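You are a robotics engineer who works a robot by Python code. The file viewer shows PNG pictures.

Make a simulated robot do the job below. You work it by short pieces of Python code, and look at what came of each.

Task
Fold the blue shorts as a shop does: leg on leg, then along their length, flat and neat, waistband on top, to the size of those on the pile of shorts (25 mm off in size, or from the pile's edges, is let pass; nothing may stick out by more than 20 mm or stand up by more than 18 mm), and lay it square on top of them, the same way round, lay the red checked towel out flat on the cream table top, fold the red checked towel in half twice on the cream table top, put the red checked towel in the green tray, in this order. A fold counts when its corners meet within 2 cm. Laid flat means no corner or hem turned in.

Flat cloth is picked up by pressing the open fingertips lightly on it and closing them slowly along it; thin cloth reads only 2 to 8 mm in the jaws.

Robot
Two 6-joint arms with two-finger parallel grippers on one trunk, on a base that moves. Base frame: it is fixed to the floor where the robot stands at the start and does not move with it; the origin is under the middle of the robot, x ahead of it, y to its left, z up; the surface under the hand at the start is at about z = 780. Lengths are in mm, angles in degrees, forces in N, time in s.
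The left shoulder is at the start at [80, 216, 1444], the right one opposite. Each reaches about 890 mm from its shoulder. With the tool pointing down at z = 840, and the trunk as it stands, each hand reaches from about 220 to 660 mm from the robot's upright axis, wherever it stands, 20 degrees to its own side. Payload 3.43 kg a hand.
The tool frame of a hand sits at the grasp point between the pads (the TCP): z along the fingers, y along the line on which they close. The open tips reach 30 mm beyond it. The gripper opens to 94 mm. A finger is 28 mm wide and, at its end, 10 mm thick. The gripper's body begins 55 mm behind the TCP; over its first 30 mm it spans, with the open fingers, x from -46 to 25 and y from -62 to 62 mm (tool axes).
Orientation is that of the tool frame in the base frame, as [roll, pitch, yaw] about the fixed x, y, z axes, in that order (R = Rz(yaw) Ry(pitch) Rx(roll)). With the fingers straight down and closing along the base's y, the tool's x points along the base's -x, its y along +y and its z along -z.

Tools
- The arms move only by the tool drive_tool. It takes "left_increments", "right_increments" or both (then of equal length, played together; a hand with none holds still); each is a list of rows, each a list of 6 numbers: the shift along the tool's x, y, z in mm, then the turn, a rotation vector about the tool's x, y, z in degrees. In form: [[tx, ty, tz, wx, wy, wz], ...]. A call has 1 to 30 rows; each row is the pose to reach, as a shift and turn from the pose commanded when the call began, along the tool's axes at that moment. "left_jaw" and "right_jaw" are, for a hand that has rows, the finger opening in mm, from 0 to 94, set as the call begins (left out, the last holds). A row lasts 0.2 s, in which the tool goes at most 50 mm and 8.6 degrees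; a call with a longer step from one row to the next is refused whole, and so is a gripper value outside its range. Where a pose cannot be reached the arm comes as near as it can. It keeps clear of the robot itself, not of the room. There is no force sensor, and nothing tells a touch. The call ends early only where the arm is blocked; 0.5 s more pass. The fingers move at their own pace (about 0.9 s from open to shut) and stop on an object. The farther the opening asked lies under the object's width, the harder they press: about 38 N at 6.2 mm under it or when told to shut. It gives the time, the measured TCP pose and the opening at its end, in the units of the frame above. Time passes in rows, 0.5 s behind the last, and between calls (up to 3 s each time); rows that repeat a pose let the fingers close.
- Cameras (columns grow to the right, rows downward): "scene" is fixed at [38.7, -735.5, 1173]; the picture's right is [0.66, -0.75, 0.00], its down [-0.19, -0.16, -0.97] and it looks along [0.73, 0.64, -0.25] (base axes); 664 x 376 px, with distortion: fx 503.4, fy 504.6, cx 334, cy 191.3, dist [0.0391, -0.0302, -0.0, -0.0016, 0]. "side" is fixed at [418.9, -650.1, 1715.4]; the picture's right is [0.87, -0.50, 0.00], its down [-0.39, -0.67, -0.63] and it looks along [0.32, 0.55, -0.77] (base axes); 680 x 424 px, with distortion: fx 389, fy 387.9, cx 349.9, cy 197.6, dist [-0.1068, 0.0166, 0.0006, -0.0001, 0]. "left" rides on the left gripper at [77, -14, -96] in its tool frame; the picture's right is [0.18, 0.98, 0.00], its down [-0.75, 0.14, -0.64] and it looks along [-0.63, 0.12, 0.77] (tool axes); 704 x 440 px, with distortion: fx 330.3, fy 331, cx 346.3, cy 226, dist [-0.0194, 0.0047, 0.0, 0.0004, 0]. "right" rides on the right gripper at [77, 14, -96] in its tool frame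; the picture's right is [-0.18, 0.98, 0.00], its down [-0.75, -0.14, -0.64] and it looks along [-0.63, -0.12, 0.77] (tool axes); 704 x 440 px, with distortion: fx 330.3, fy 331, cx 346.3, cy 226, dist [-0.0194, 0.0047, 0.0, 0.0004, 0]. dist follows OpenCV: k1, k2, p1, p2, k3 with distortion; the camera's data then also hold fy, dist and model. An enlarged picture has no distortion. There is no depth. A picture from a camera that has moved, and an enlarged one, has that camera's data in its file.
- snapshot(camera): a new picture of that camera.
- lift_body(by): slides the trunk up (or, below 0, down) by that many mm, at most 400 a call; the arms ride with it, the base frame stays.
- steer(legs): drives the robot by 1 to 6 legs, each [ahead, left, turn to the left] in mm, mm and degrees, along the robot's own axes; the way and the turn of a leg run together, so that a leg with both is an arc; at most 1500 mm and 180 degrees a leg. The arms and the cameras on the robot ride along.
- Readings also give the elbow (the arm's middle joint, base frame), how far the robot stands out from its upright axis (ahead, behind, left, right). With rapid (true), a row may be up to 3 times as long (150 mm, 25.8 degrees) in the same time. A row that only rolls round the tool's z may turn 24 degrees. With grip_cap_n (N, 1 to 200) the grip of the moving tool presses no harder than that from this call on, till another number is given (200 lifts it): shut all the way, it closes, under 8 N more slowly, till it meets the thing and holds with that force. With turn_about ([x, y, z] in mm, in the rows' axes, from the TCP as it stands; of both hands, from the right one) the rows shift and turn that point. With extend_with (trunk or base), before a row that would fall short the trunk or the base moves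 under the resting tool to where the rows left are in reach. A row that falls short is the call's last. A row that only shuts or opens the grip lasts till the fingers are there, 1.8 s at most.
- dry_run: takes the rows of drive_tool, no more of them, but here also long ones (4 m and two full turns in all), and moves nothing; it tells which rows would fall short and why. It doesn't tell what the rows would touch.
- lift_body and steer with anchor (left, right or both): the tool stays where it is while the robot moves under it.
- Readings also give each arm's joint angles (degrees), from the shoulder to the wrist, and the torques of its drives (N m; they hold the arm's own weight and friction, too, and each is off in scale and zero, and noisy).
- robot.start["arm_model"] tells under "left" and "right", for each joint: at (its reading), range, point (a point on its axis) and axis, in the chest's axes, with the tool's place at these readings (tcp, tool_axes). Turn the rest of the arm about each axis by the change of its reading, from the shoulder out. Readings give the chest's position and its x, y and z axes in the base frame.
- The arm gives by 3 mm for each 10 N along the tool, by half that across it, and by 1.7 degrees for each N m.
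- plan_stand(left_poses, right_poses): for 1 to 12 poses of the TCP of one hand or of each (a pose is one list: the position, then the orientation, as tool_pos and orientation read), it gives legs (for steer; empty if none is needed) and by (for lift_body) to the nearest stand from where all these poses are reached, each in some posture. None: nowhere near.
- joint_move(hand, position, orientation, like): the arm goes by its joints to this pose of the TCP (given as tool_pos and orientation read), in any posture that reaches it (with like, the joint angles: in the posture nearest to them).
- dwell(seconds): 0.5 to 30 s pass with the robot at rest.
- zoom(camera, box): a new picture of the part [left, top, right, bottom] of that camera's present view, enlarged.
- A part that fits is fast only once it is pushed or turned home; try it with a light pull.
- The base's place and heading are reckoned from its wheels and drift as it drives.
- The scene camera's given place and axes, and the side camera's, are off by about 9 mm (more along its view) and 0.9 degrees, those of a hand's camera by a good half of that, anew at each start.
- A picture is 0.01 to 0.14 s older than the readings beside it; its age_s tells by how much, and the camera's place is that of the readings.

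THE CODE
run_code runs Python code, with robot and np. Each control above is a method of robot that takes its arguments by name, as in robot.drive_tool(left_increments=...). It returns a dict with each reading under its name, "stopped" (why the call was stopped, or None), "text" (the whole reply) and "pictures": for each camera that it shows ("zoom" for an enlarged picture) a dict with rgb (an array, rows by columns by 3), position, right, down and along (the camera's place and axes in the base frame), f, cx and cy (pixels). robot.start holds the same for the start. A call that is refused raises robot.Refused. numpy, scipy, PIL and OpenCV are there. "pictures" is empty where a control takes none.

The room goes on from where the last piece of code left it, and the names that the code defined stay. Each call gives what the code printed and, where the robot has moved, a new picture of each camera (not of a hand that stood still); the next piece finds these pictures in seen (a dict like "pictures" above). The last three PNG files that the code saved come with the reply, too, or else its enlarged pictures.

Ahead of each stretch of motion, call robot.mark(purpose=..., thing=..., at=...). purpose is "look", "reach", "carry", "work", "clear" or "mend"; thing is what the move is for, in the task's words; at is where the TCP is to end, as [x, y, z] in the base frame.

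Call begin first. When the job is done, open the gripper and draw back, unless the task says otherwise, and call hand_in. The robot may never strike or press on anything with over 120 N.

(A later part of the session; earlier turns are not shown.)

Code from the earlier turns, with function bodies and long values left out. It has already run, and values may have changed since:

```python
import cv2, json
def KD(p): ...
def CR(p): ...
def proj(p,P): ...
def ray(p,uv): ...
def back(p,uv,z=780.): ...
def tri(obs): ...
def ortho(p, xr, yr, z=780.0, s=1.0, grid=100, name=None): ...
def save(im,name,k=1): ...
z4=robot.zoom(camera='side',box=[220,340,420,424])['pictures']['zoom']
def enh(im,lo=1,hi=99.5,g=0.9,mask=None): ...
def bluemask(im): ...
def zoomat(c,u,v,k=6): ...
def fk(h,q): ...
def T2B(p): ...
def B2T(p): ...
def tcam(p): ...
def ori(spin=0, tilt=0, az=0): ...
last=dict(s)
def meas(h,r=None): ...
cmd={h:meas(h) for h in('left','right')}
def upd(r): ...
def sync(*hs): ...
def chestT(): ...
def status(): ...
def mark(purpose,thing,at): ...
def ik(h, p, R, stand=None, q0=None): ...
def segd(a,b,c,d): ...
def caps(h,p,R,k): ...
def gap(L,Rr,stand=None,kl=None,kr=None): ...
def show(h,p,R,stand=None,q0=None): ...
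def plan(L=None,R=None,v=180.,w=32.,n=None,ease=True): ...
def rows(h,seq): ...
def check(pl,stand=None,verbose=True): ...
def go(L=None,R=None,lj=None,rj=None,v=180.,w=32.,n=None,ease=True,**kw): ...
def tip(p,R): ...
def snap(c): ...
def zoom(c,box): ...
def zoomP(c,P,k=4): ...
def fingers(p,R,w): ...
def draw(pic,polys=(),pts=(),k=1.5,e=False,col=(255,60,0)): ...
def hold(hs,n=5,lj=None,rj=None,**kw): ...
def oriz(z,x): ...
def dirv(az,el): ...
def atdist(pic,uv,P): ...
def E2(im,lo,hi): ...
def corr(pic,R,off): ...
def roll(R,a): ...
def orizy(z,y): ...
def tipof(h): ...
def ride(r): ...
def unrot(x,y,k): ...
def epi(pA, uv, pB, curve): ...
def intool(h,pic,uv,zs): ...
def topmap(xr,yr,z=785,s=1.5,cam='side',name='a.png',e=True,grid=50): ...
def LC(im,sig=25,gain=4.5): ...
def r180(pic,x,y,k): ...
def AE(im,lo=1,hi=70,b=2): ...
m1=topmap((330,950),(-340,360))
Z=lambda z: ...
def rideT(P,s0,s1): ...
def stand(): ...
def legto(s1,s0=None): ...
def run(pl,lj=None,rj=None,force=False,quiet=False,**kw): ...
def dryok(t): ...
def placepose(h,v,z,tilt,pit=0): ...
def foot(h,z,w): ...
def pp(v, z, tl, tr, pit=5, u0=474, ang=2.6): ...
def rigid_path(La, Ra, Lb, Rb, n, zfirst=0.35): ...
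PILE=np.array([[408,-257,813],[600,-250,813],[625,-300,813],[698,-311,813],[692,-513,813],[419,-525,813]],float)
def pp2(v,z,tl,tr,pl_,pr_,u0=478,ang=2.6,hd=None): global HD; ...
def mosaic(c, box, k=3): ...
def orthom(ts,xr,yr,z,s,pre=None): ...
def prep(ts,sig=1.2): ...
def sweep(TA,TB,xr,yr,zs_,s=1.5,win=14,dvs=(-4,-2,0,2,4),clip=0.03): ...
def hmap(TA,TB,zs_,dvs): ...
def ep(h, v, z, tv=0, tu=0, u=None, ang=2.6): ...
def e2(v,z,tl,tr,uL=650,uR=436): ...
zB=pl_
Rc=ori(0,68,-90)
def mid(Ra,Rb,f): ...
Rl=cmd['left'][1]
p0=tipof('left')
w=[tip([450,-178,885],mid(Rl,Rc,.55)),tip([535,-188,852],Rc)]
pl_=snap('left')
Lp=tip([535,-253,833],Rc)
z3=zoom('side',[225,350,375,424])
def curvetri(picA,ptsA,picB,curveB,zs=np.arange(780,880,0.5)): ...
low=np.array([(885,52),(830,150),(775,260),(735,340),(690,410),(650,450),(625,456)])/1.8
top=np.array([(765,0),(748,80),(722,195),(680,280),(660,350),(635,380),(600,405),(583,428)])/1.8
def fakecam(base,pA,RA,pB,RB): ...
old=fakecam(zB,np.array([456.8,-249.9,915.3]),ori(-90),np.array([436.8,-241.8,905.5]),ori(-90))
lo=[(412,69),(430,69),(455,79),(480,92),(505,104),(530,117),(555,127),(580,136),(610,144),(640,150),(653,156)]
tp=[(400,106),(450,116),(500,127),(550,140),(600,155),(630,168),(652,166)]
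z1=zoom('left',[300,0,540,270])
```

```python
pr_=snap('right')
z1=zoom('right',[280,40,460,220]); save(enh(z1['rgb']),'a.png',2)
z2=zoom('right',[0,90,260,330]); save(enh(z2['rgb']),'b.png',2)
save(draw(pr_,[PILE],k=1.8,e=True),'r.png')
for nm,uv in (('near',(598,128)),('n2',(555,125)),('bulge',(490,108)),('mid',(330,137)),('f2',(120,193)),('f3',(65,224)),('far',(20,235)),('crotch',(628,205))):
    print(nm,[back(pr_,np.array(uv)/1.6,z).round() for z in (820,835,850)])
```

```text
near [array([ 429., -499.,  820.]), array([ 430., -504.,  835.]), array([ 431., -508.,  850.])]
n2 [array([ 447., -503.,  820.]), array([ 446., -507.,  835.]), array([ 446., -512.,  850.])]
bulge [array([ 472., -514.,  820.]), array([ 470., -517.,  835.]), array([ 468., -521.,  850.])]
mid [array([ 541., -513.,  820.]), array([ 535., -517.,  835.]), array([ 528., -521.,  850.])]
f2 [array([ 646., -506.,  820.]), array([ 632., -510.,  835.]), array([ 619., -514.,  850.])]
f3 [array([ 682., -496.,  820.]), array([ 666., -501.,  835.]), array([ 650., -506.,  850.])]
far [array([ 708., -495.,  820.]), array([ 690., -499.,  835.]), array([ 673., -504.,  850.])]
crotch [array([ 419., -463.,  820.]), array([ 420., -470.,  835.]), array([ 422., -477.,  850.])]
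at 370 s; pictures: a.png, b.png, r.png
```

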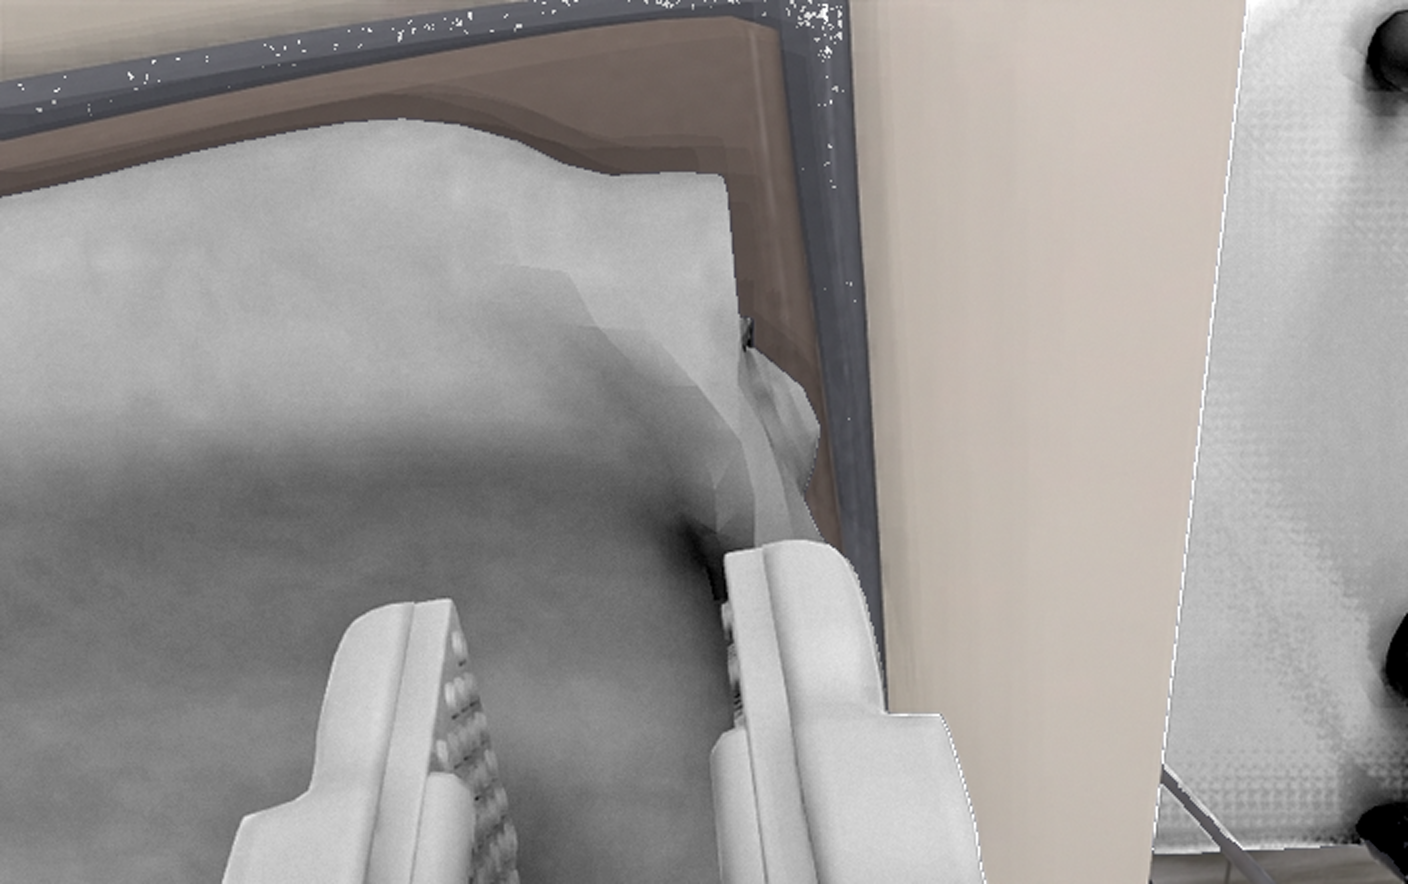

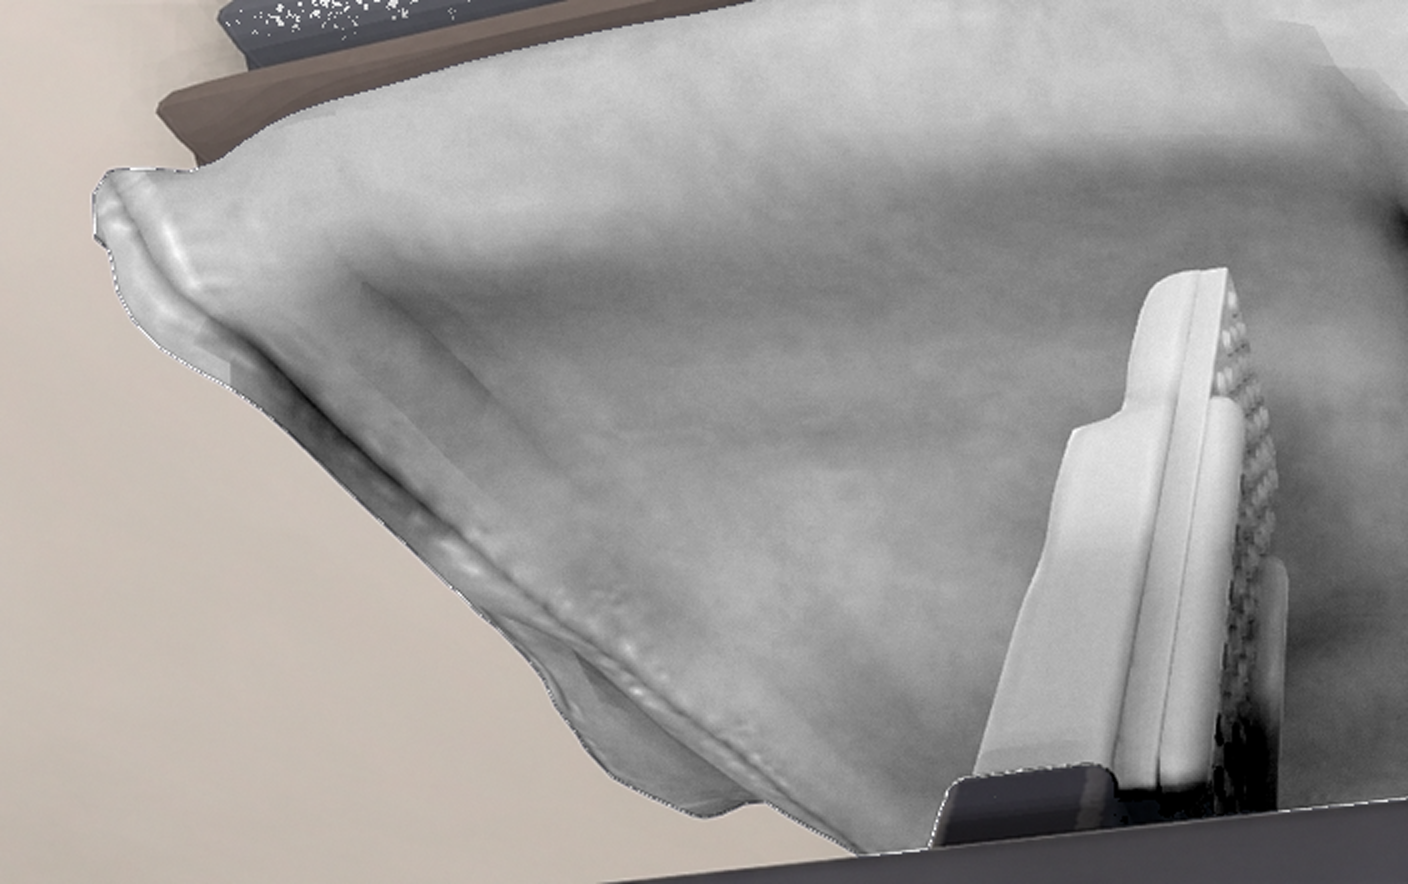

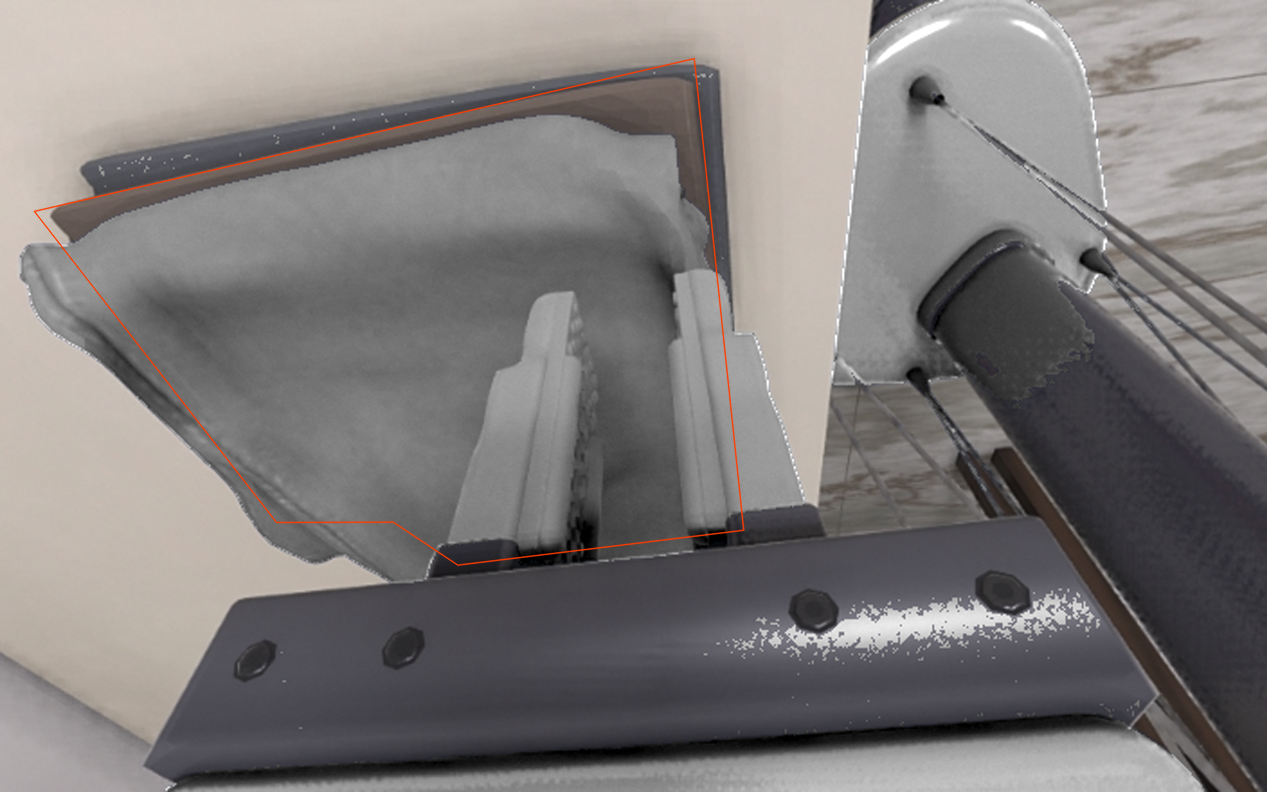

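```python
print(robot.start['text'][:3000])
print(last['text'][:1800])
import types
for k,x in list(globals().items()):
    if k.startswith('_') or isinstance(x,(types.FunctionType,types.ModuleType,type)): continue
    try:
        a=np.array(x,float)
        if a.ndim==2 and a.shape[1] in(2,3) and 3<a.shape[0]<25: print(k,a.round().tolist())
    except Exception: pass
```

```text
time: 0.0
left_tool_pos: [593.7, 163.3, 1022.2]
left_orientation: [179.8, 0.0, -179.9]
left_width: 94.1
left_joint angles: [-5.9, 28.9, 0.0, 83.0, 0.0, -111.9, 6.0]
left_joint torques: [0.52, 23.14, 0.8, 9.49, -0.07, 0.41, 0.07]
left_elbow: [289.0, 192.9, 1144.3]
right_tool_pos: [549.3, -362.7, 1022.1]
right_orientation: [179.9, 0.0, -180.0]
right_width: 94.0
right_joint angles: [17.5, 25.1, 0.0, 89.2, 0.0, -114.3, -17.5]
right_joint torques: [0.05, 16.76, 0.54, 7.14, -0.07, -0.01, 0.24]
right_elbow: [259.5, -273.4, 1132.4]
trunk travel left (down, up): [-775.0, 65.0]
robot x, y, heading: [0.9, 2.2, 0.0]
stands out: [640.0, 332.0, 304.0, 426.0]
chest position: [1.2, 0.5, 1444.8]
chest axes: [[1.0, 0.0, -0.0003], [0.0, 1.0, 0.0], [0.0003, 0.0, 1.0]]
time: 370.5
left_tool_pos: [437.0, -350.2, 863.1]
left_orientation: [-112.2, -0.1, 158.0]
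left_width: 55.9
left_joint angles: [43.6, -4.1, 0.0, 63.0, 66.8, -85.4, -31.7]
left_joint torques: [-0.21, 7.32, 0.6, 8.16, 1.38, -0.18, 0.11]
left_elbow: [260.8, -113.7, 1133.4]
right_tool_pos: [235.2, -623.4, 953.8]
right_orientation: [179.7, 0.4, -110.1]
right_width: 22.5
right_joint angles: [-18.1, 14.4, 0.0, 82.3, 0.3, -97.0, -108.8]
right_joint torques: [0.58, 14.47, 0.84, 7.13, -0.06, -0.02, 0.18]
right_elbow: [-15.2, -425.9, 1156.7]
left joints allow a turn about the tool's z of: [140.0, -200.0]
trunk travel left (down, up): [-832.0, 8.0]
robot x, y, heading: [30.0, -156.7, -57.0]
stands out: [558.0, 359.0, 453.0, 366.0]
chest position: [26.8, -161.3, 1499.7]
chest axes: [[0.5436, -0.8393, -0.0003], [0.8393, 0.5436, -0.0002], [0.0004, -0.0002, 1.0]]
pts [[560.0, 4.0, 1179.0], [580.0, -5.0, 1203.0], [584.0, -9.0, 1219.0], [590.0, -13.0, 1238.0], [593.0, -14.0, 1252.0], [599.0, -16.0, 1273.0], [609.0, -17.0, 1314.0]]
E [[539.0, 363.0, 780.0], [525.0, 328.0, 780.0], [512.0, 293.0, 780.0], [497.0, 261.0, 780.0], [486.0, 228.0, 780.0], [473.0, 197.0, 780.0], [460.0, 168.0, 780.0], [449.0, 139.0, 780.0], [438.0, 111.0, 780.0], [426.0, 84.0, 780.0], [416.0, 58.0, 780.0], [405.0, 32.0, 780.0], [299.0, -230.0, 780.0], [294.0, -244.0, 780.0], [289.0, -257.0, 780.0], [283.0, -270.0, 780.0], [278.0, -283.0, 780.0], [272.0, -296.0, 780.0], [268.0, -309.0, 780.0], [262.0, -321.0, 780.0], [257.0, -334.0, 780.0]]
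edge [[360.0, 0.0], [348.0, 33.0], [337.0, 80.0], [332.0, 127.0], [333.0, 160.0], [343.0, 187.0], [362.0, 213.0]]
seamR [[453.0, 65.0], [435.0, 118.0], [421.0, 171.0], [388.0, 229.0], [344.0, 307.0], [294.0, 350.0]]
edR [[376.0, 0.0], [353.0, 59.0], [335.0, 118.0], [324.0, 194.0], [306.0, 282.0], [297.0, 329.0]]
edL [[322.0, 0.0], [300.0, 59.0], [279.0, 124.0], [259.0, 200.0], [241.0, 294.0], [222.0, 376.0], [219.0, 412.0]]
edgeR [[173.0, 358.0], [188.0, 332.0], [231.0, 309.0], [269.0, 269.0], [295.0, 242.0], [304.0, 204.0], [331.0, 146.0], [358.0, 92.0]]
edgeR2 [[332.0, 400.0], [324.0, 338.0], [327.0, 262.0], [342.0, 185.0], [358.0, 100.0], [377.0, 23.0]]
lo [[412.0, 69.0], [430.0, 69.0], [455.0, 79.0], [480.0, 92.0], [505.0, 104.0], [530.0, 117.0], [555.0, 127.0], [580.0, 136.0], [610.0, 144.0], [640.0, 150.0], [653.0, 156.0]]
edS [[274.0, 211.0], [279.0, 197.0], [288.0, 177.0], [303.0, 155.0], [320.0, 130.0], [335.0, 101.0]]
edL1 [[110.0, 0.0], [130.0, 50.0], [152.0, 97.0], [162.0, 153.0], [177.0, 207.0], [190.0, 267.0]]
edR1 [[237.0, 0.0], [280.0, 93.0], [328.0, 193.0], [337.0, 233.0], [350.0, 293.0], [347.0, 327.0], [333.0, 353.0], [300.0, 375.0], [260.0, 395.0]]
farS [[320.0, 25.0], [328.0, 62.0], [329.0, 156.0], [344.0, 212.0], [366.0, 262.0], [377.0, 278.0], [389.0, 312.0], [399.0, 350.0], [399.0, 372.0]]
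nearS [[294.0, 61.0], [316.0, 125.0], [338.0, 194.0], [359.0, 256.0], [375.0, 312.0], [392.0, 372.0]]
off [[0.0, -12.0], [2.0, -12.0], [9.0, -9.0], [13.0, -4.0], [15.0, -2.0], [15.0, -3.0]]
ch [[-30.0, 12.0], [15.0, 24.0], [-6.0, 0.0], [0.0, 12.0]]
PILE [[408.0, -257.0, 813.0], [600.0, -250.0, 813.0], [625.0, -300.0, 813.0], [698.0, -311.0, 813.0], [692.0, -513.0, 813.0], [419.0, -525.0, 813.0]]
low [[492.0, 29.0], [461.0, 83.0], [431.0, 144.0], [408.0, 189.0], [383.0, 228.0], [361.0, 250.0], [347.0, 253.0]]
top [[425.0, 0.0], [416.0, 44.0], [401.0, 108.0], [378.0, 156.0], [367.0, 194.0], [353.0, 211.0], [333.0, 225.0], [324.0, 238.0]]
tp [[400.0, 106.0], [450.0, 116.0], [500.0, 127.0], [550.0, 140.0], [600.0, 155.0], [630.0, 168.0], [652.0, 166.0]]
at 370 s; pictures: none, as the robot has not moved
```

```python
s0=tcam(dict(robot.start['pictures']['side']))
s0['rgb']=enh(s0['rgb'],hi=97)
ortho(s0,(360,1100),(-350,450),z=785,s=1.4,grid=50,name='a.png')
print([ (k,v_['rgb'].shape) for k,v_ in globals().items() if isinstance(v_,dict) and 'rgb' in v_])
print(robot.start['pictures'].keys())
save(enh(robot.start['pictures']['left']['rgb']),'b.png',1.6);save(enh(robot.start['pictures']['right']['rgb']),'c.png',1.6)
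```

```text
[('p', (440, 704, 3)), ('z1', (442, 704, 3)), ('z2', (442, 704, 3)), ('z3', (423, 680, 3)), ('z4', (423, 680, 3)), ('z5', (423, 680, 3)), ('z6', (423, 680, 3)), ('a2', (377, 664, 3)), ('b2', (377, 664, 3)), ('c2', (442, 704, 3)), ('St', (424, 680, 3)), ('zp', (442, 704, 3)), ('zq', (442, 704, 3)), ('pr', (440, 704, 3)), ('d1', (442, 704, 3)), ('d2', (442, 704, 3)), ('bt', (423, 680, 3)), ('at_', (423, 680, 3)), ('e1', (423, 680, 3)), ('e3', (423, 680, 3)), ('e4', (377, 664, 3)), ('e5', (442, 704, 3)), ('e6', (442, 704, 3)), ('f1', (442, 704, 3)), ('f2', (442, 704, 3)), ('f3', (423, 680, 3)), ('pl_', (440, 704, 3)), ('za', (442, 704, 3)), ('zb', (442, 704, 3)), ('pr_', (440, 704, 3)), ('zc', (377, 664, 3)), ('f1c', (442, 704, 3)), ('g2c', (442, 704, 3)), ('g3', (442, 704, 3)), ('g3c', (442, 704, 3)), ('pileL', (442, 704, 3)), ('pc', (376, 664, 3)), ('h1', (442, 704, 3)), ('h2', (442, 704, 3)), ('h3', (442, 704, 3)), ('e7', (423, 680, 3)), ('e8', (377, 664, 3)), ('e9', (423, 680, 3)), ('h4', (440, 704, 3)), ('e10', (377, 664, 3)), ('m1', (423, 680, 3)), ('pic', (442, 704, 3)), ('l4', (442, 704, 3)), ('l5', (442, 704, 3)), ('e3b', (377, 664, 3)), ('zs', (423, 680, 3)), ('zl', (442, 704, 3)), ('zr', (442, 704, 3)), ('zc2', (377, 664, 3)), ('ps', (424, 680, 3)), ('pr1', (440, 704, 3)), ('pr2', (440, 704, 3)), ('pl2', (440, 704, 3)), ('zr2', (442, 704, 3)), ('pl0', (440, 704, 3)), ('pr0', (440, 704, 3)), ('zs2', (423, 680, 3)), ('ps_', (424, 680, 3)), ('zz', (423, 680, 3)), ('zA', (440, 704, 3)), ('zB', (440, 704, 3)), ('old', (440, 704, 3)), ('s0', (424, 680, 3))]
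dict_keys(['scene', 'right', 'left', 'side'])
at 370 s; pictures: a.png, b.png, c.png
```

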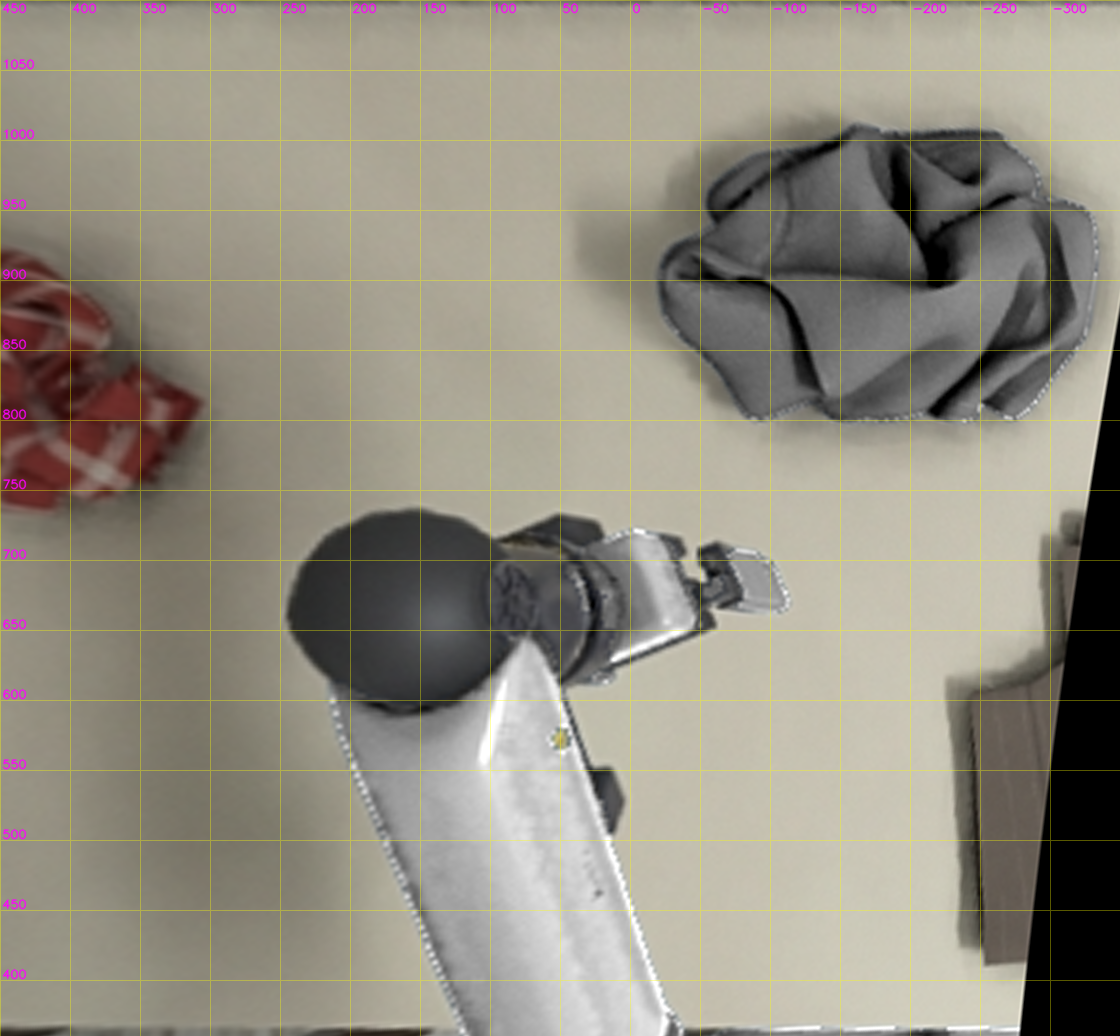

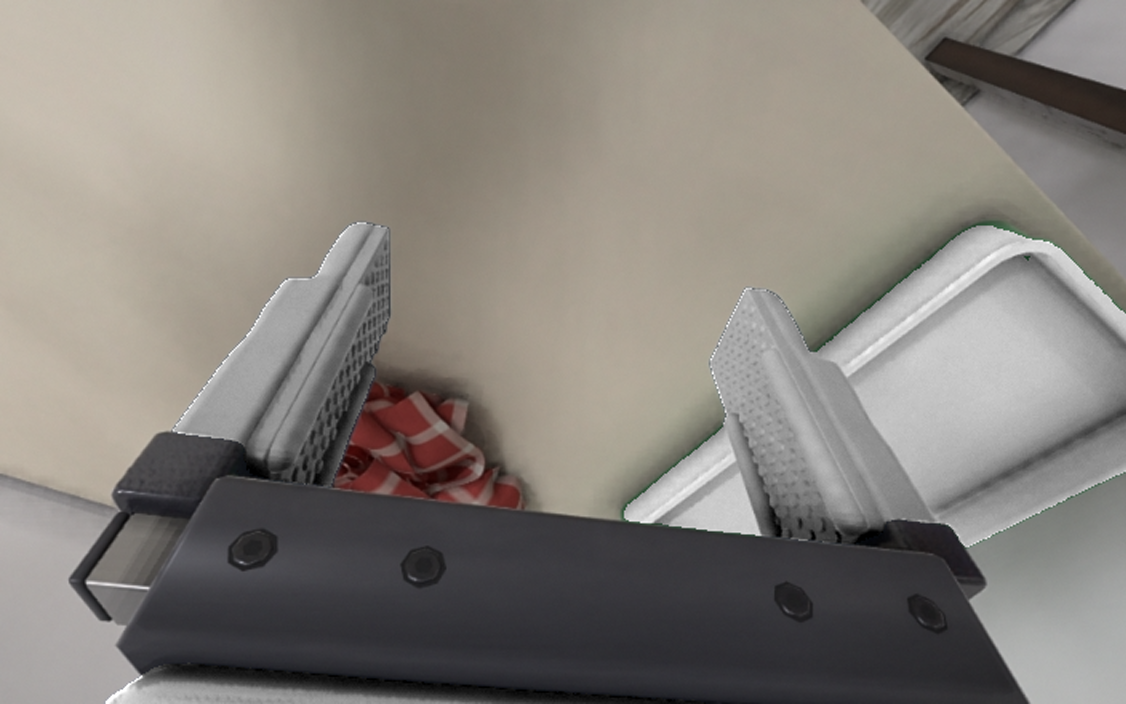

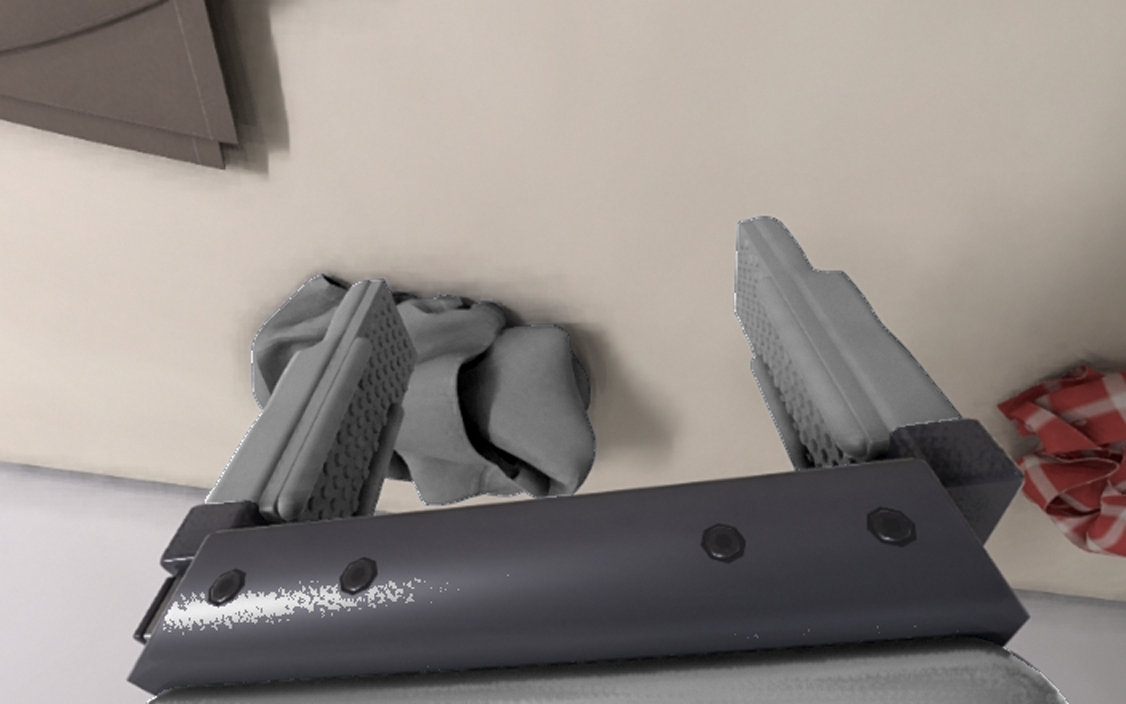

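```python
names=['z4','z5','z6','St','bt','at_','e1','e3','f3','e7','e9','m1','zs','ps','zs2']
ims=[]
for n_ in names:
    im=cv2.resize(enh(globals()[n_]['rgb']),(400,250));cv2.putText(im,n_,(5,20),0,.7,(255,0,0),2);ims.append(im)
ims.append(ims[-1]*0)
save(np.vstack([np.hstack(ims[i:i+4]) for i in range(0,16,4)]),'a.png')
```

```text
at 370 s; pictures: a.png
```

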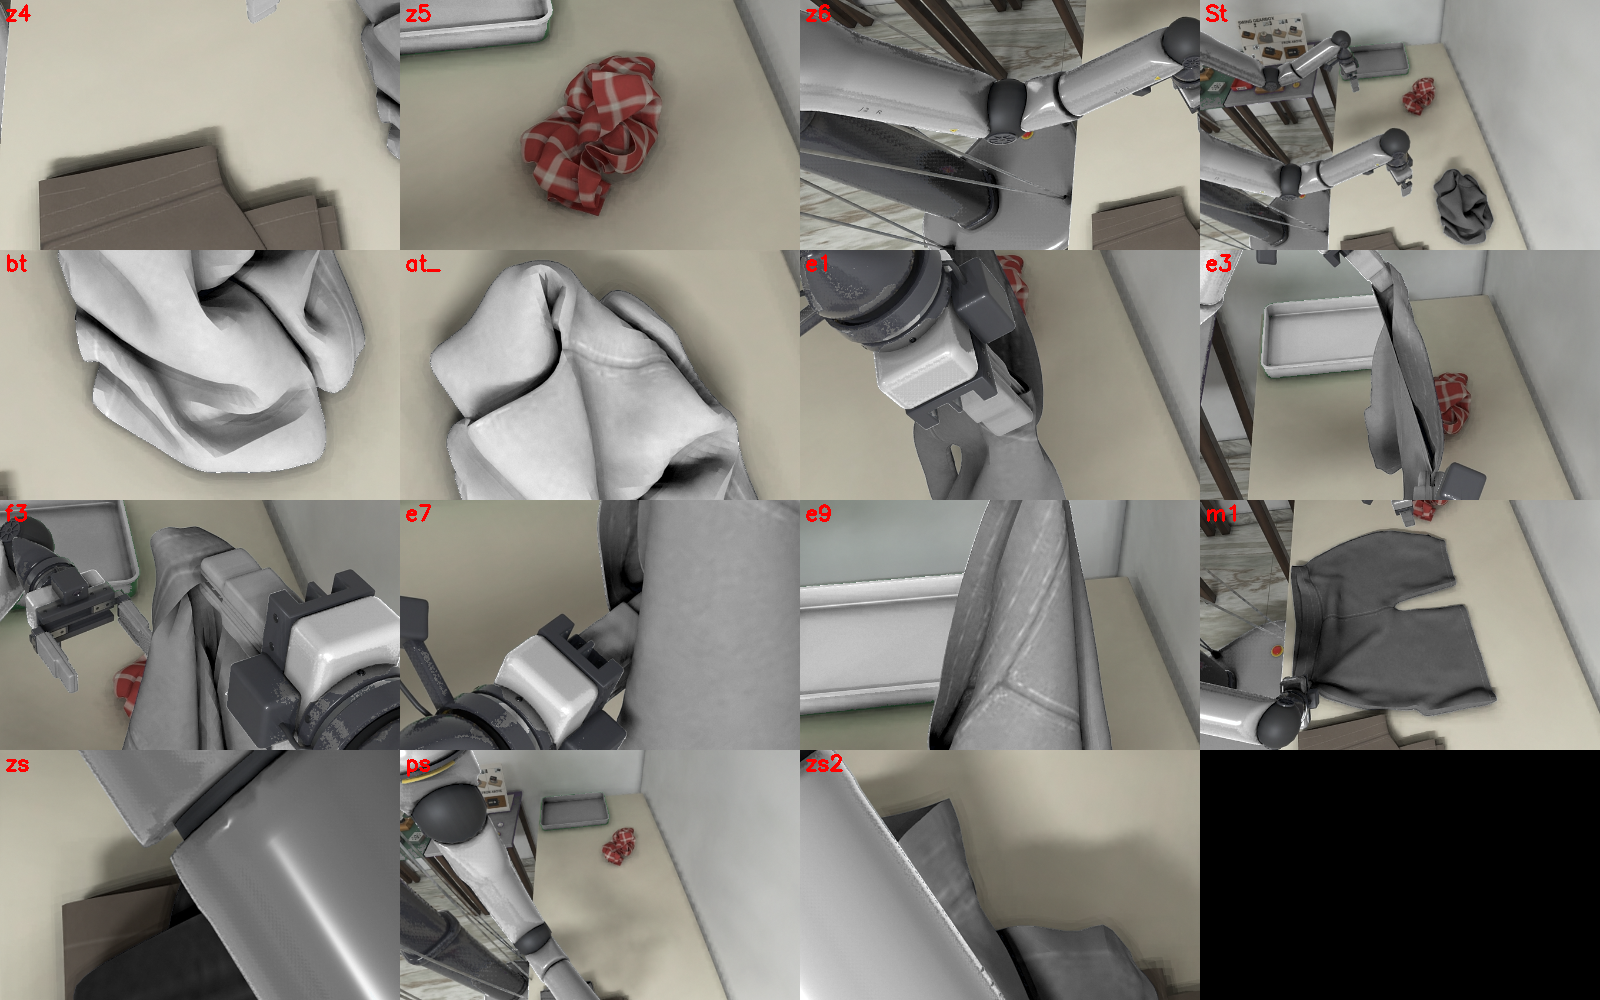

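```python
mm=dict(m1);mm['rgb']=enh(m1['rgb'],hi=97)
ortho(mm,(340,960),(-280,400),z=787,s=1.8,grid=50,name='a.png')
names=[k for k,v_ in globals().items() if isinstance(v_,dict) and 'rgb' in v_ and v_['rgb'].shape[1] in(704,664)]
ims=[]
for n_ in names:
    im=cv2.resize(enh(globals()[n_]['rgb']),(240,150));cv2.putText(im,n_,(5,20),0,.7,(255,0,0),2);ims.append(im)
while len(ims)%7: ims.append(ims[-1]*0)
save(np.vstack([np.hstack(ims[i:i+7]) for i in range(0,len(ims),7)]),'b.png')
```

```text
at 370 s; pictures: a.png, b.png
```

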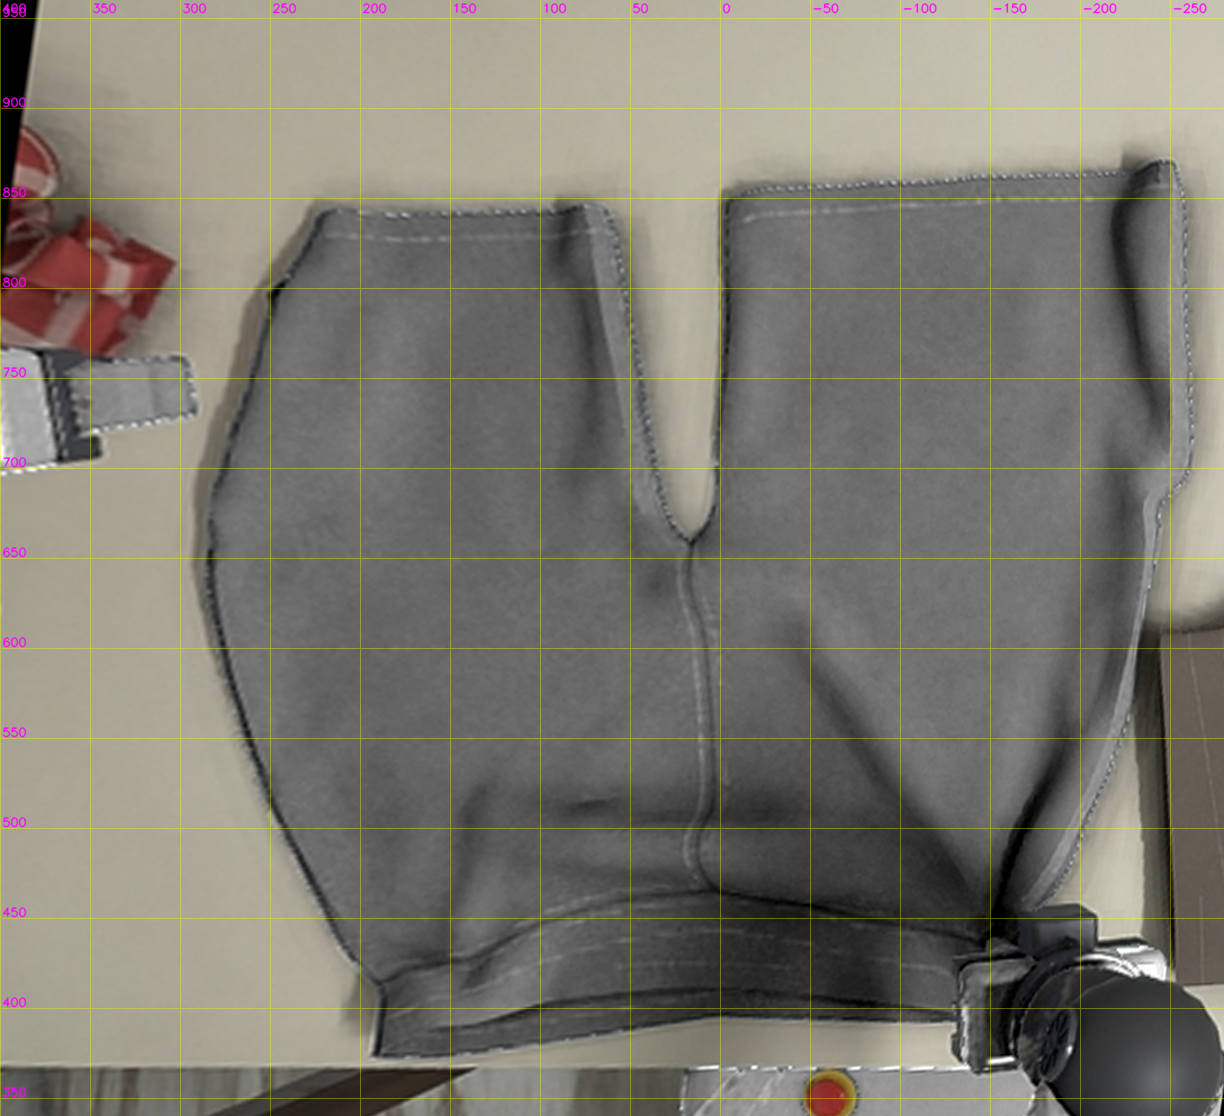

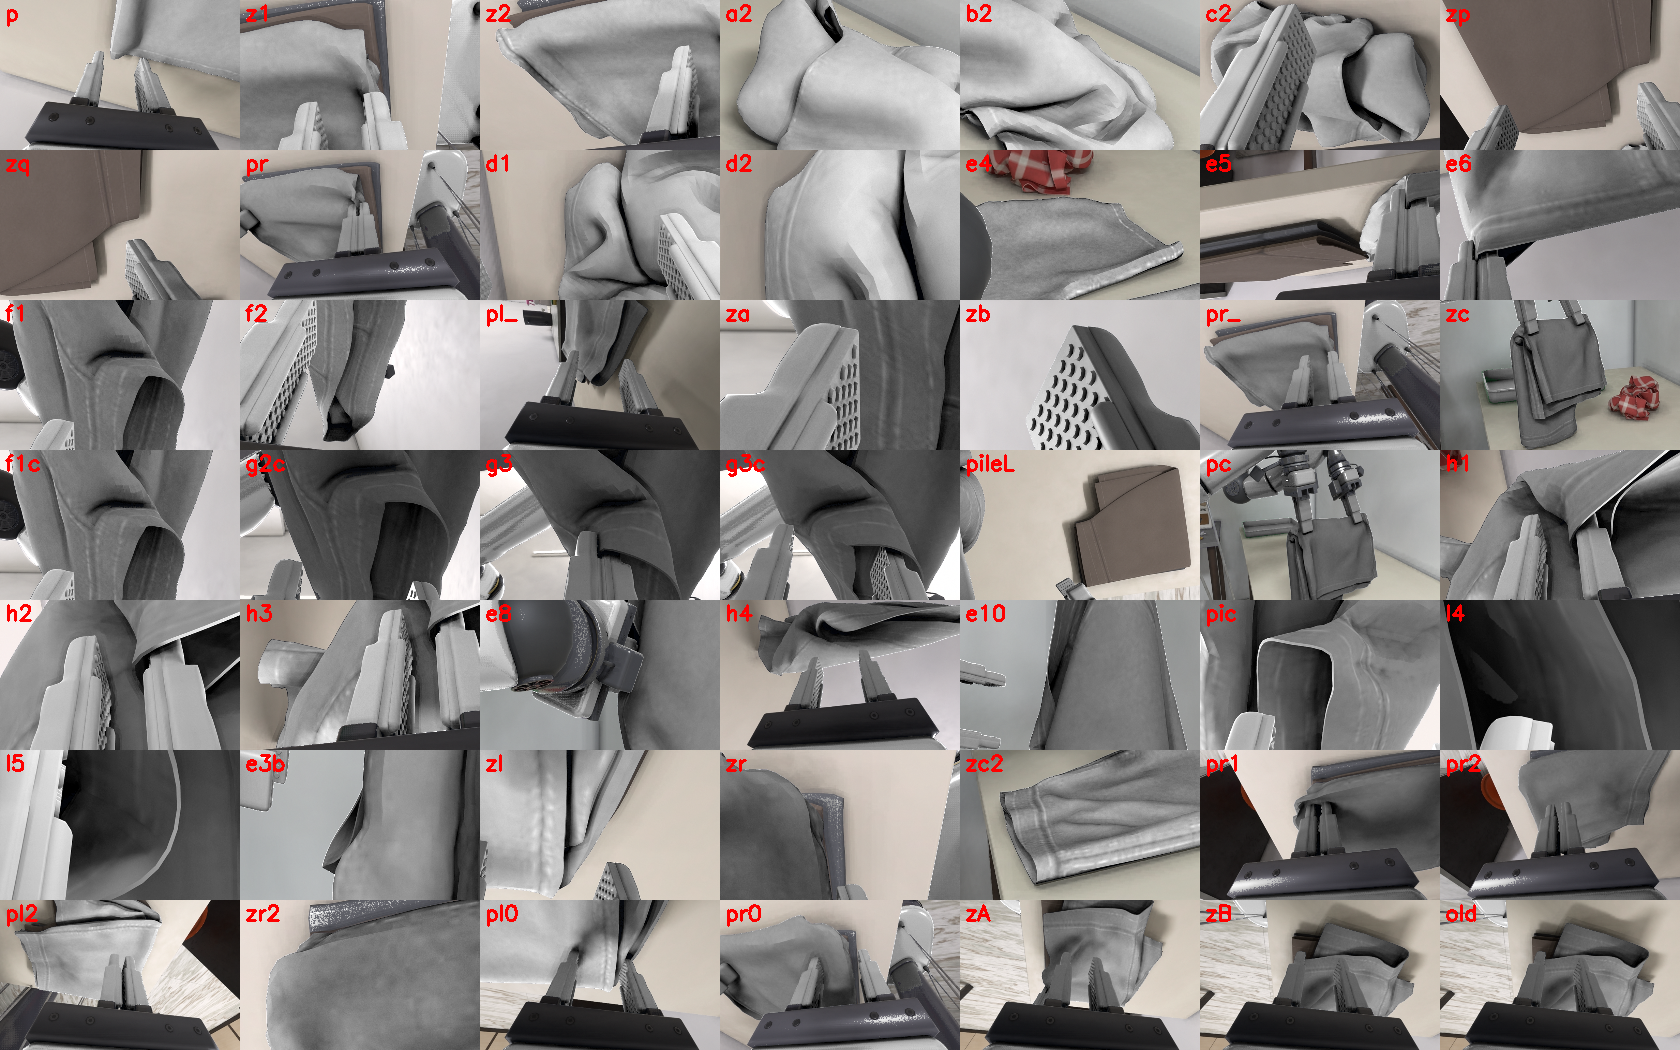

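```python
print([back(z4,np.array(x)*680/400,813).round() for x in ((245,210),(315,196),(333,207),(40,182),(215,146))])
```

```text
[array([ 468., -532.,  813.]), array([ 539., -558.,  813.]), array([ 550., -576.,  813.]), array([ 291., -399.,  813.]), array([ 470., -462.,  813.])]
at 370 s; pictures: none, as the robot has not moved
```

```python
KF=[(-272,822),(-285,1000),(-290,1150),(-280,1290),(-215,1290),(-400,1170),(-535,1050),(-430,1010),(-304,832)]
def mintilt(h,u,v,z,st,spin,azs):
    for t in range(0,91,5):
        best=None
        for az in azs:
            k=ik(h,*tip([u,v,z],ori(spin,t,az)),st,q0=[0,0,0,90,0,-90,-20 if h=='left' else -100])
            if k['margin']>6 and k['D']<672 and (best is None or k['margin']>best[2]['margin']): best=(t,az,k)
        if best: return best
for st in ((85,-140,1505,-35),(60,-180,1505,-35),(85,-200,1505,-45),(40,-200,1505,-25),(110,-140,1505,-45)):
    print(st)
    for v_,z_ in KF:
        s=''
        for h_,u_,sp in(('left',612,-90),('right',430,90)):
            b=mintilt(h_,u_,v_,z_,st,sp,(-90,-70,-50,-30,-10,10,30))
            s+=('  %s t%2d az%4d q%s D%3.0f'%(h_[0],b[0],b[1],np.round(b[2]['q'][[0,1,3,4,5,6]]).astype(int),b[2]['D']) if b else '  none')
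        print(v_,z_,s)
```

```text
(85, -140, 1505, -35)
-272 822   l t 0 az -90 q[ -3  15  63   0 -77 -52] D620  r t 0 az -90 q[-48  12  66   0 -78 -77] D610
-285 1000   l t 5 az -30 q[  -5   11  100   -1 -106  -51] D497  r t 5 az  10 q[ -46    7  105    0 -107  -79] D475
-290 1150   l t30 az -30 q[  -8    7  130   -7 -107  -50] D358  r t30 az  10 q[ -45    2  135    0 -107  -80] D329
-280 1290   l t60 az  10 q[ -31   15  131  -62 -107  -66] D350  r t60 az -30 q[ -74   10  139  -57 -106  -90] D308
-215 1290   l t70 az -90 q[  38   10  129   78 -107  -43] D364  r t60 az -30 q[ -83   15  131  -63 -108  -85] D351
-400 1170   l t30 az -50 q[ -14   18  117    1 -105  -41] D421  r t35 az  10 q[ -22    1  139   13 -107  -95] D312
-535 1050   l t 0 az -90 q[-22  51  41   0 -92 -33] D663  r t15 az -30 q[ -13    8  112   -2 -105 -113] D442
-430 1010   l t 0 az -90 q[ -16   32   70    0 -102  -39] D599  r t 5 az -10 q[ -26    7  106    0 -109 -100] D468
-304 832   l t 0 az -90 q[ -6  18  60   0 -78 -49] D627  r t 0 az -90 q[-43  10  71   0 -81 -82] D599
(60, -180, 1505, -35)
-272 822   l t 0 az -90 q[  3  14  63   0 -77 -58] D618  r t 0 az -90 q[-52  18  57   0 -75 -73] D634
-285 1000   l t 5 az -30 q[   2   11  100    0 -106  -57] D494  r t 5 az  10 q[ -51   12   98    0 -105  -75] D503
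-290 1150   l t30 az -30 q[   0    6  131   -3 -107  -56] D353  r t30 az  10 q[ -51    7  129   -3 -106  -75] D360
-280 1290   l t55 az -70 q[  25   13  139   49 -109  -45] D312  r t60 az -30 q[ -77   15  131  -58 -105  -87] D351
-215 1290   l t60 az -70 q[  40   10  139   62 -108  -52] D310  r t50 az  10 q[ -67   16  140  -17 -107  -71] D303
-400 1170   l t30 az -50 q[  -7   17  119    4 -106  -46] D410  r t35 az  10 q[ -31    4  135    8 -105  -89] D329
-535 1050   l t 0 az -90 q[-18  46  51   0 -97 -37] D645  r t15 az -10 q[ -17    9  110    2 -105 -107] D450
-430 1010   l t 0 az -90 q[ -11   29   74    0 -104  -44] D587  r t 5 az -10 q[ -32   10  102   -1 -108  -94] D485
-304 832   l t 0 az -90 q[  0  17  61   0 -78 -55] D624  r t 0 az -90 q[-48  16  62   0 -78 -77] D621
(85, -200, 1505, -45)
-272 822   l t 0 az -90 q[ 17   2  78   0 -81 -62] D575  r t 0 az -90 q[-62  22  52   0 -74 -73] D644
-285 1000   l t 5 az -30 q[  15    0  113    0 -108  -60] D439  r t 0 az -90 q[ -61   18   91    0 -108  -74] D532
-290 1150   l t40 az -70 q[  36   -4  137   36 -107  -62] D322  r t30 az  10 q[ -62    9  127   -4 -106  -75] D372
-280 1290   l t75 az  30 q[ -22    5  131  -85 -106  -74] D350  r t55 az -10 q[ -78   13  139  -35 -103  -81] D310
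-215 1290   l t75 az -70 q[  68   -3  140   82 -103  -64] D304  r t50 az  10 q[ -77   17  138  -17 -106  -71] D317
-400 1170   l t35 az -50 q[   5    4  135    6 -104  -47] D333  r t35 az  10 q[ -42    6  133    7 -104  -89] D340
-535 1050   l t 0 az -90 q[  -9   32   77    0 -109  -36] D579  r t10 az -10 q[ -28   14  105    1 -109 -106] D474
-430 1010   l t 5 az -50 q[  -1   14   97    0 -106  -44] D508  r t 5 az -10 q[ -43   12  100   -1 -107  -93] D496
-304 832   l t 0 az -90 q[ 13   5  77   0 -82 -58] D577  r t 0 az -90 q[-58  19  58   0 -77 -77] D631
(40, -200, 1505, -25)
-272 822   l t 0 az -90 q[ -5  24  49   0 -72 -60] D650  r t 0 az -90 q[-46  16  60   0 -76 -69] D627
-285 1000   l t 0 az -90 q[  -6   21   86    0 -107  -59] D549  r t 5 az  10 q[ -45   11  100   -1 -106  -70] D494
-290 1150   l t30 az -30 q[  -7   12  123   -1 -104  -58] D393  r t30 az  10 q[ -47    5  131   -6 -107  -71] D351
-280 1290   l t50 az -50 q[   5   17  138   24 -107  -53] D317  r t60 az -30 q[ -72   16  130  -62 -108  -85] D356
-215 1290   l t55 az  10 q[ -19   14  138  -44 -106  -77] D314  r t50 az  10 q[ -63   15  141  -22 -108  -68] D302
-400 1170   l t25 az -50 q[ -15   26  107    5 -108  -48] D464  r t35 az -10 q[ -36    2  138  -12 -106  -86] D315
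-535 1050   l t 5 az  10 q[-27  54  35  -4 -87 -38] D671  r t15 az -10 q[ -10    5  115    1 -106 -105] D428
-430 1010   l t 0 az -90 q[-19  37  61   0 -98 -46] D623  r t 5 az -10 q[ -25    7  106   -1 -109  -90] D468
-304 832   l t 0 az -90 q[ -8  27  46   0 -72 -57] D656  r t 0 az -90 q[-42  14  66   0 -79 -73] D612
(110, -140, 1505, -45)
-272 822   l t 0 az -90 q[  7   4  76   0 -80 -52] D582  r t 0 az -90 q[-55  14  64   0 -78 -80] D616
-285 1000   l t 5 az -30 q[   5    2  110   -1 -108  -50] D450  r t 5 az  10 q[ -54    9  103    0 -106  -81] D484
-290 1150   l t30 az -50 q[   9   -1  139    8 -109  -50] D308  r t30 az  10 q[ -52    4  134    1 -107  -82] D339
-280 1290   l t65 az  10 q[ -28    6  139  -70 -107  -64] D308  r t60 az -30 q[ -80   10  139  -54 -104  -91] D310
-215 1290   l t75 az -90 q[  56    3  134   87 -108  -45] D336  r t60 az -30 q[ -89   15  131  -61 -107  -86] D350
-400 1170   l t35 az -50 q[  -6    8  130    0 -103  -39] D356  r t35 az -10 q[ -39    2  137   -3 -105  -97] D319
-535 1050   l t 0 az -90 q[ -14   39   65    0 -104  -31] D613  r t10 az -30 q[ -21   13  106   -1 -109 -114] D472
-430 1010   l t 0 az -90 q[  -8   22   86    0 -108  -37] D550  r t 5 az -10 q[ -34   10  103    0 -108 -101] D481
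-304 832   l t 0 az -90 q[  3   7  74   0 -81 -48] D588  r t 0 az -90 q[-51  12  68   0 -80 -84] D606
at 370 s; pictures: none, as the robot has not moved
```

```python
KF=[(-272,822),(-285,1150),(-280,1290),(-225,1290),(-400,1170),(-535,1050),(-304,832)]
def mintilt(h,u,v,z,st,spin,azs,tmax=90):
    for t in range(0,tmax+1,5):
        best=None
        for az in (azs if t else azs[:1]):
            k=ik(h,*tip([u,v,z],ori(spin,t,az)),st,q0=[0,0,0,90,0,-90,-20 if h=='left' else -100])
            if k['margin']>5 and k['D']<672 and k['q'][0]>-50 and k['q'][1]>-3 and (best is None or k['margin']>best[2]['margin']): best=(t,az,k)
        if best: return best
res=[]
for su in (30,70,110):
  for sv in (-220,-180):
    for hd in (-25,-15,-5):
        st=(su,sv,1505,hd);T=[]
        for v_,z_ in KF:
            for h_,u_,sp in(('left',612,-90),('right',430,90)):
                b=mintilt(h_,u_,v_,z_,st,sp,(-70,-50,-30,-10,10,30,50),0 if z_<900 else 80)
                T.append((b[0],b[1]) if b else None)
        print(st,T)
```

```text
(30, -220, 1505, -25) [(0, -70), (0, -70), (30, -30), (30, 30), (50, -10), (55, 50), (55, 10), (50, 50), (25, -30), (35, 10), (0, -70), (15, -10), (0, -70), (0, -70)]
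(30, -220, 1505, -15) [None, (0, -70), (25, -30), (30, 30), (45, -30), None, (50, -10), None, (20, -30), (35, 30), (10, -50), (15, -10), None, (0, -70)]
(30, -220, 1505, -5) [None, (0, -70), (20, -30), (30, 10), (45, -30), None, (45, -30), None, (10, -30), None, (25, -50), None, None, (0, -70)]
(30, -180, 1505, -25) [(0, -70), (0, -70), (25, -30), (30, 10), (50, -30), (55, 50), (50, -10), (50, 50), (25, -50), (35, 10), (10, -30), (10, -10), (0, -70), (0, -70)]
(30, -180, 1505, -15) [None, (0, -70), (25, -30), (30, 10), (45, -30), None, (45, -30), None, (15, -50), (40, -30), (20, -50), (15, -10), None, (0, -70)]
(30, -180, 1505, -5) [None, (0, -70), (15, -30), None, (40, -30), None, (45, -30), None, (0, -70), None, (35, -50), (15, -50), None, (0, -70)]
(70, -220, 1505, -25) [(0, -70), None, (30, -30), (30, 30), (55, -70), None, (60, -70), None, (30, -50), (35, 30), (0, -70), (15, -10), (0, -70), (0, -70)]
(70, -220, 1505, -15) [(0, -70), (0, -70), (25, -30), (30, 30), (50, -50), None, (55, 10), None, (25, -50), None, (5, -10), None, (0, -70), (0, -70)]
(70, -220, 1505, -5) [None, (0, -70), (25, -30), None, (45, -30), None, (50, -30), None, (20, -50), None, (15, -50), None, None, (0, -70)]
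(70, -180, 1505, -25) [(0, -70), (0, -70), (30, -30), (30, 10), (50, -50), None, (55, 10), None, (25, -50), (40, -30), (5, 10), (15, -10), (0, -70), (0, -70)]
(70, -180, 1505, -15) [(0, -70), (0, -70), (25, -30), None, (50, -30), None, (50, -10), None, (20, -50), None, (15, -30), (15, -50), None, (0, -70)]
(70, -180, 1505, -5) [None, None, (20, -30), None, (45, -30), None, (45, -30), None, (10, -50), None, (25, -50), None, None, None]
(110, -220, 1505, -25) [(0, -70), None, (30, -30), (30, 30), (60, 10), None, (70, 30), None, (30, -50), None, (0, -70), None, (0, -70), (0, -70)]
(110, -220, 1505, -15) [(0, -70), (0, -70), (30, -30), None, (55, -70), None, (55, 10), None, (30, -50), None, (0, -70), None, (0, -70), (0, -70)]
(110, -220, 1505, -5) [(0, -70), None, (25, -30), None, (50, -50), None, (50, -50), None, (25, -50), None, (10, -10), None, (0, -70), None]
(110, -180, 1505, -25) [(0, -70), (0, -70), (30, -30), None, (55, -70), None, (60, 10), None, (30, -50), None, (0, -70), (15, -50), (0, -70), (0, -70)]
(110, -180, 1505, -15) [(0, -70), (0, -70), (30, -30), None, (50, -50), None, (55, -70), None, (25, -50), None, (10, -10), None, (0, -70), None]
(110, -180, 1505, -5) [None, None, (25, -30), None, (45, -30), None, (50, -50), None, (20, -50), None, (20, -50), None, None, None]
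at 370 s; pictures: none, as the robot has not moved
```

```python
ST=(32,-195,1505,-25)
Lt=tip([665,-292,900],ori(-90)); Rt=tip([428,-285,900],ori(90))
mark('mend','waistband of the blue shorts',Lt[0])
ride(robot.steer(legs=[legto(ST)])); ride(robot.lift_body(by=6)); status()
Rl=cmd['left'][1];print(tipof('left'),tipof('right'))
go(L=[tip([560,-195,905],mid(Rl,Lt[1],.5)),Lt],R=[tip([440,-380,915],ori(95)),Rt],lj=60,rj=33,v=150,w=38)
pl_=snap('left'); pr_=snap('right')
save(draw(pl_,[PILE],k=1.8,e=True),'l.png'); save(draw(pr_,[PILE],k=1.8,e=True),'r.png')
```

```text
left [ 477.9 -139.2  868.7] err [-0.9 -0.   1. ] ang 0.2 w 55.9 q [43.6, -4.4, 0.0, 63.8, 66.8, -85.7, -31.4]
right [ 452.3 -479.   958.4] err [0.9 0.6 2.2] ang 0.2 w 22.5 q [-18.0, 14.4, 0.0, 82.6, 0.3, -97.4, -108.9]
chest [  32.3 -195.6 1504.3] hdg -25.2 t 373.0 stopped None
[ 483.6 -166.6  856.5] [ 451.2 -479.4  926.2]
left rows 17 margin 20 (j6 row 7) Dmax 650 elbow zmin 1140 dq 5 q end [ -4.  33.   0.  49.  -0. -81. -61.]
right rows 17 margin 18 (j6 row 0) Dmax 573 elbow zmin 1157 dq 3 q end [-44.  13.   0.  79.   0. -92. -71.]
arm gap 17 row 16
left [ 664.2 -291.6  931.7] err [-0.8  0.4  1.7] ang 0.2 w 60.0 q [-3.5, 32.4, 0.0, 49.6, 0.0, -81.9, -61.3]
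right [ 428.9 -283.9  932.4] err [0.9 1.1 2.4] ang 0.2 w 33.4 q [-43.8, 13.7, 0.0, 78.8, -0.1, -92.6, -71.6]
chest [  31.  -196.3 1502. ] hdg -25.2 t 377.1 stopped None
at 377 s; pictures: scene, right, left, side, l.png, r.png
```

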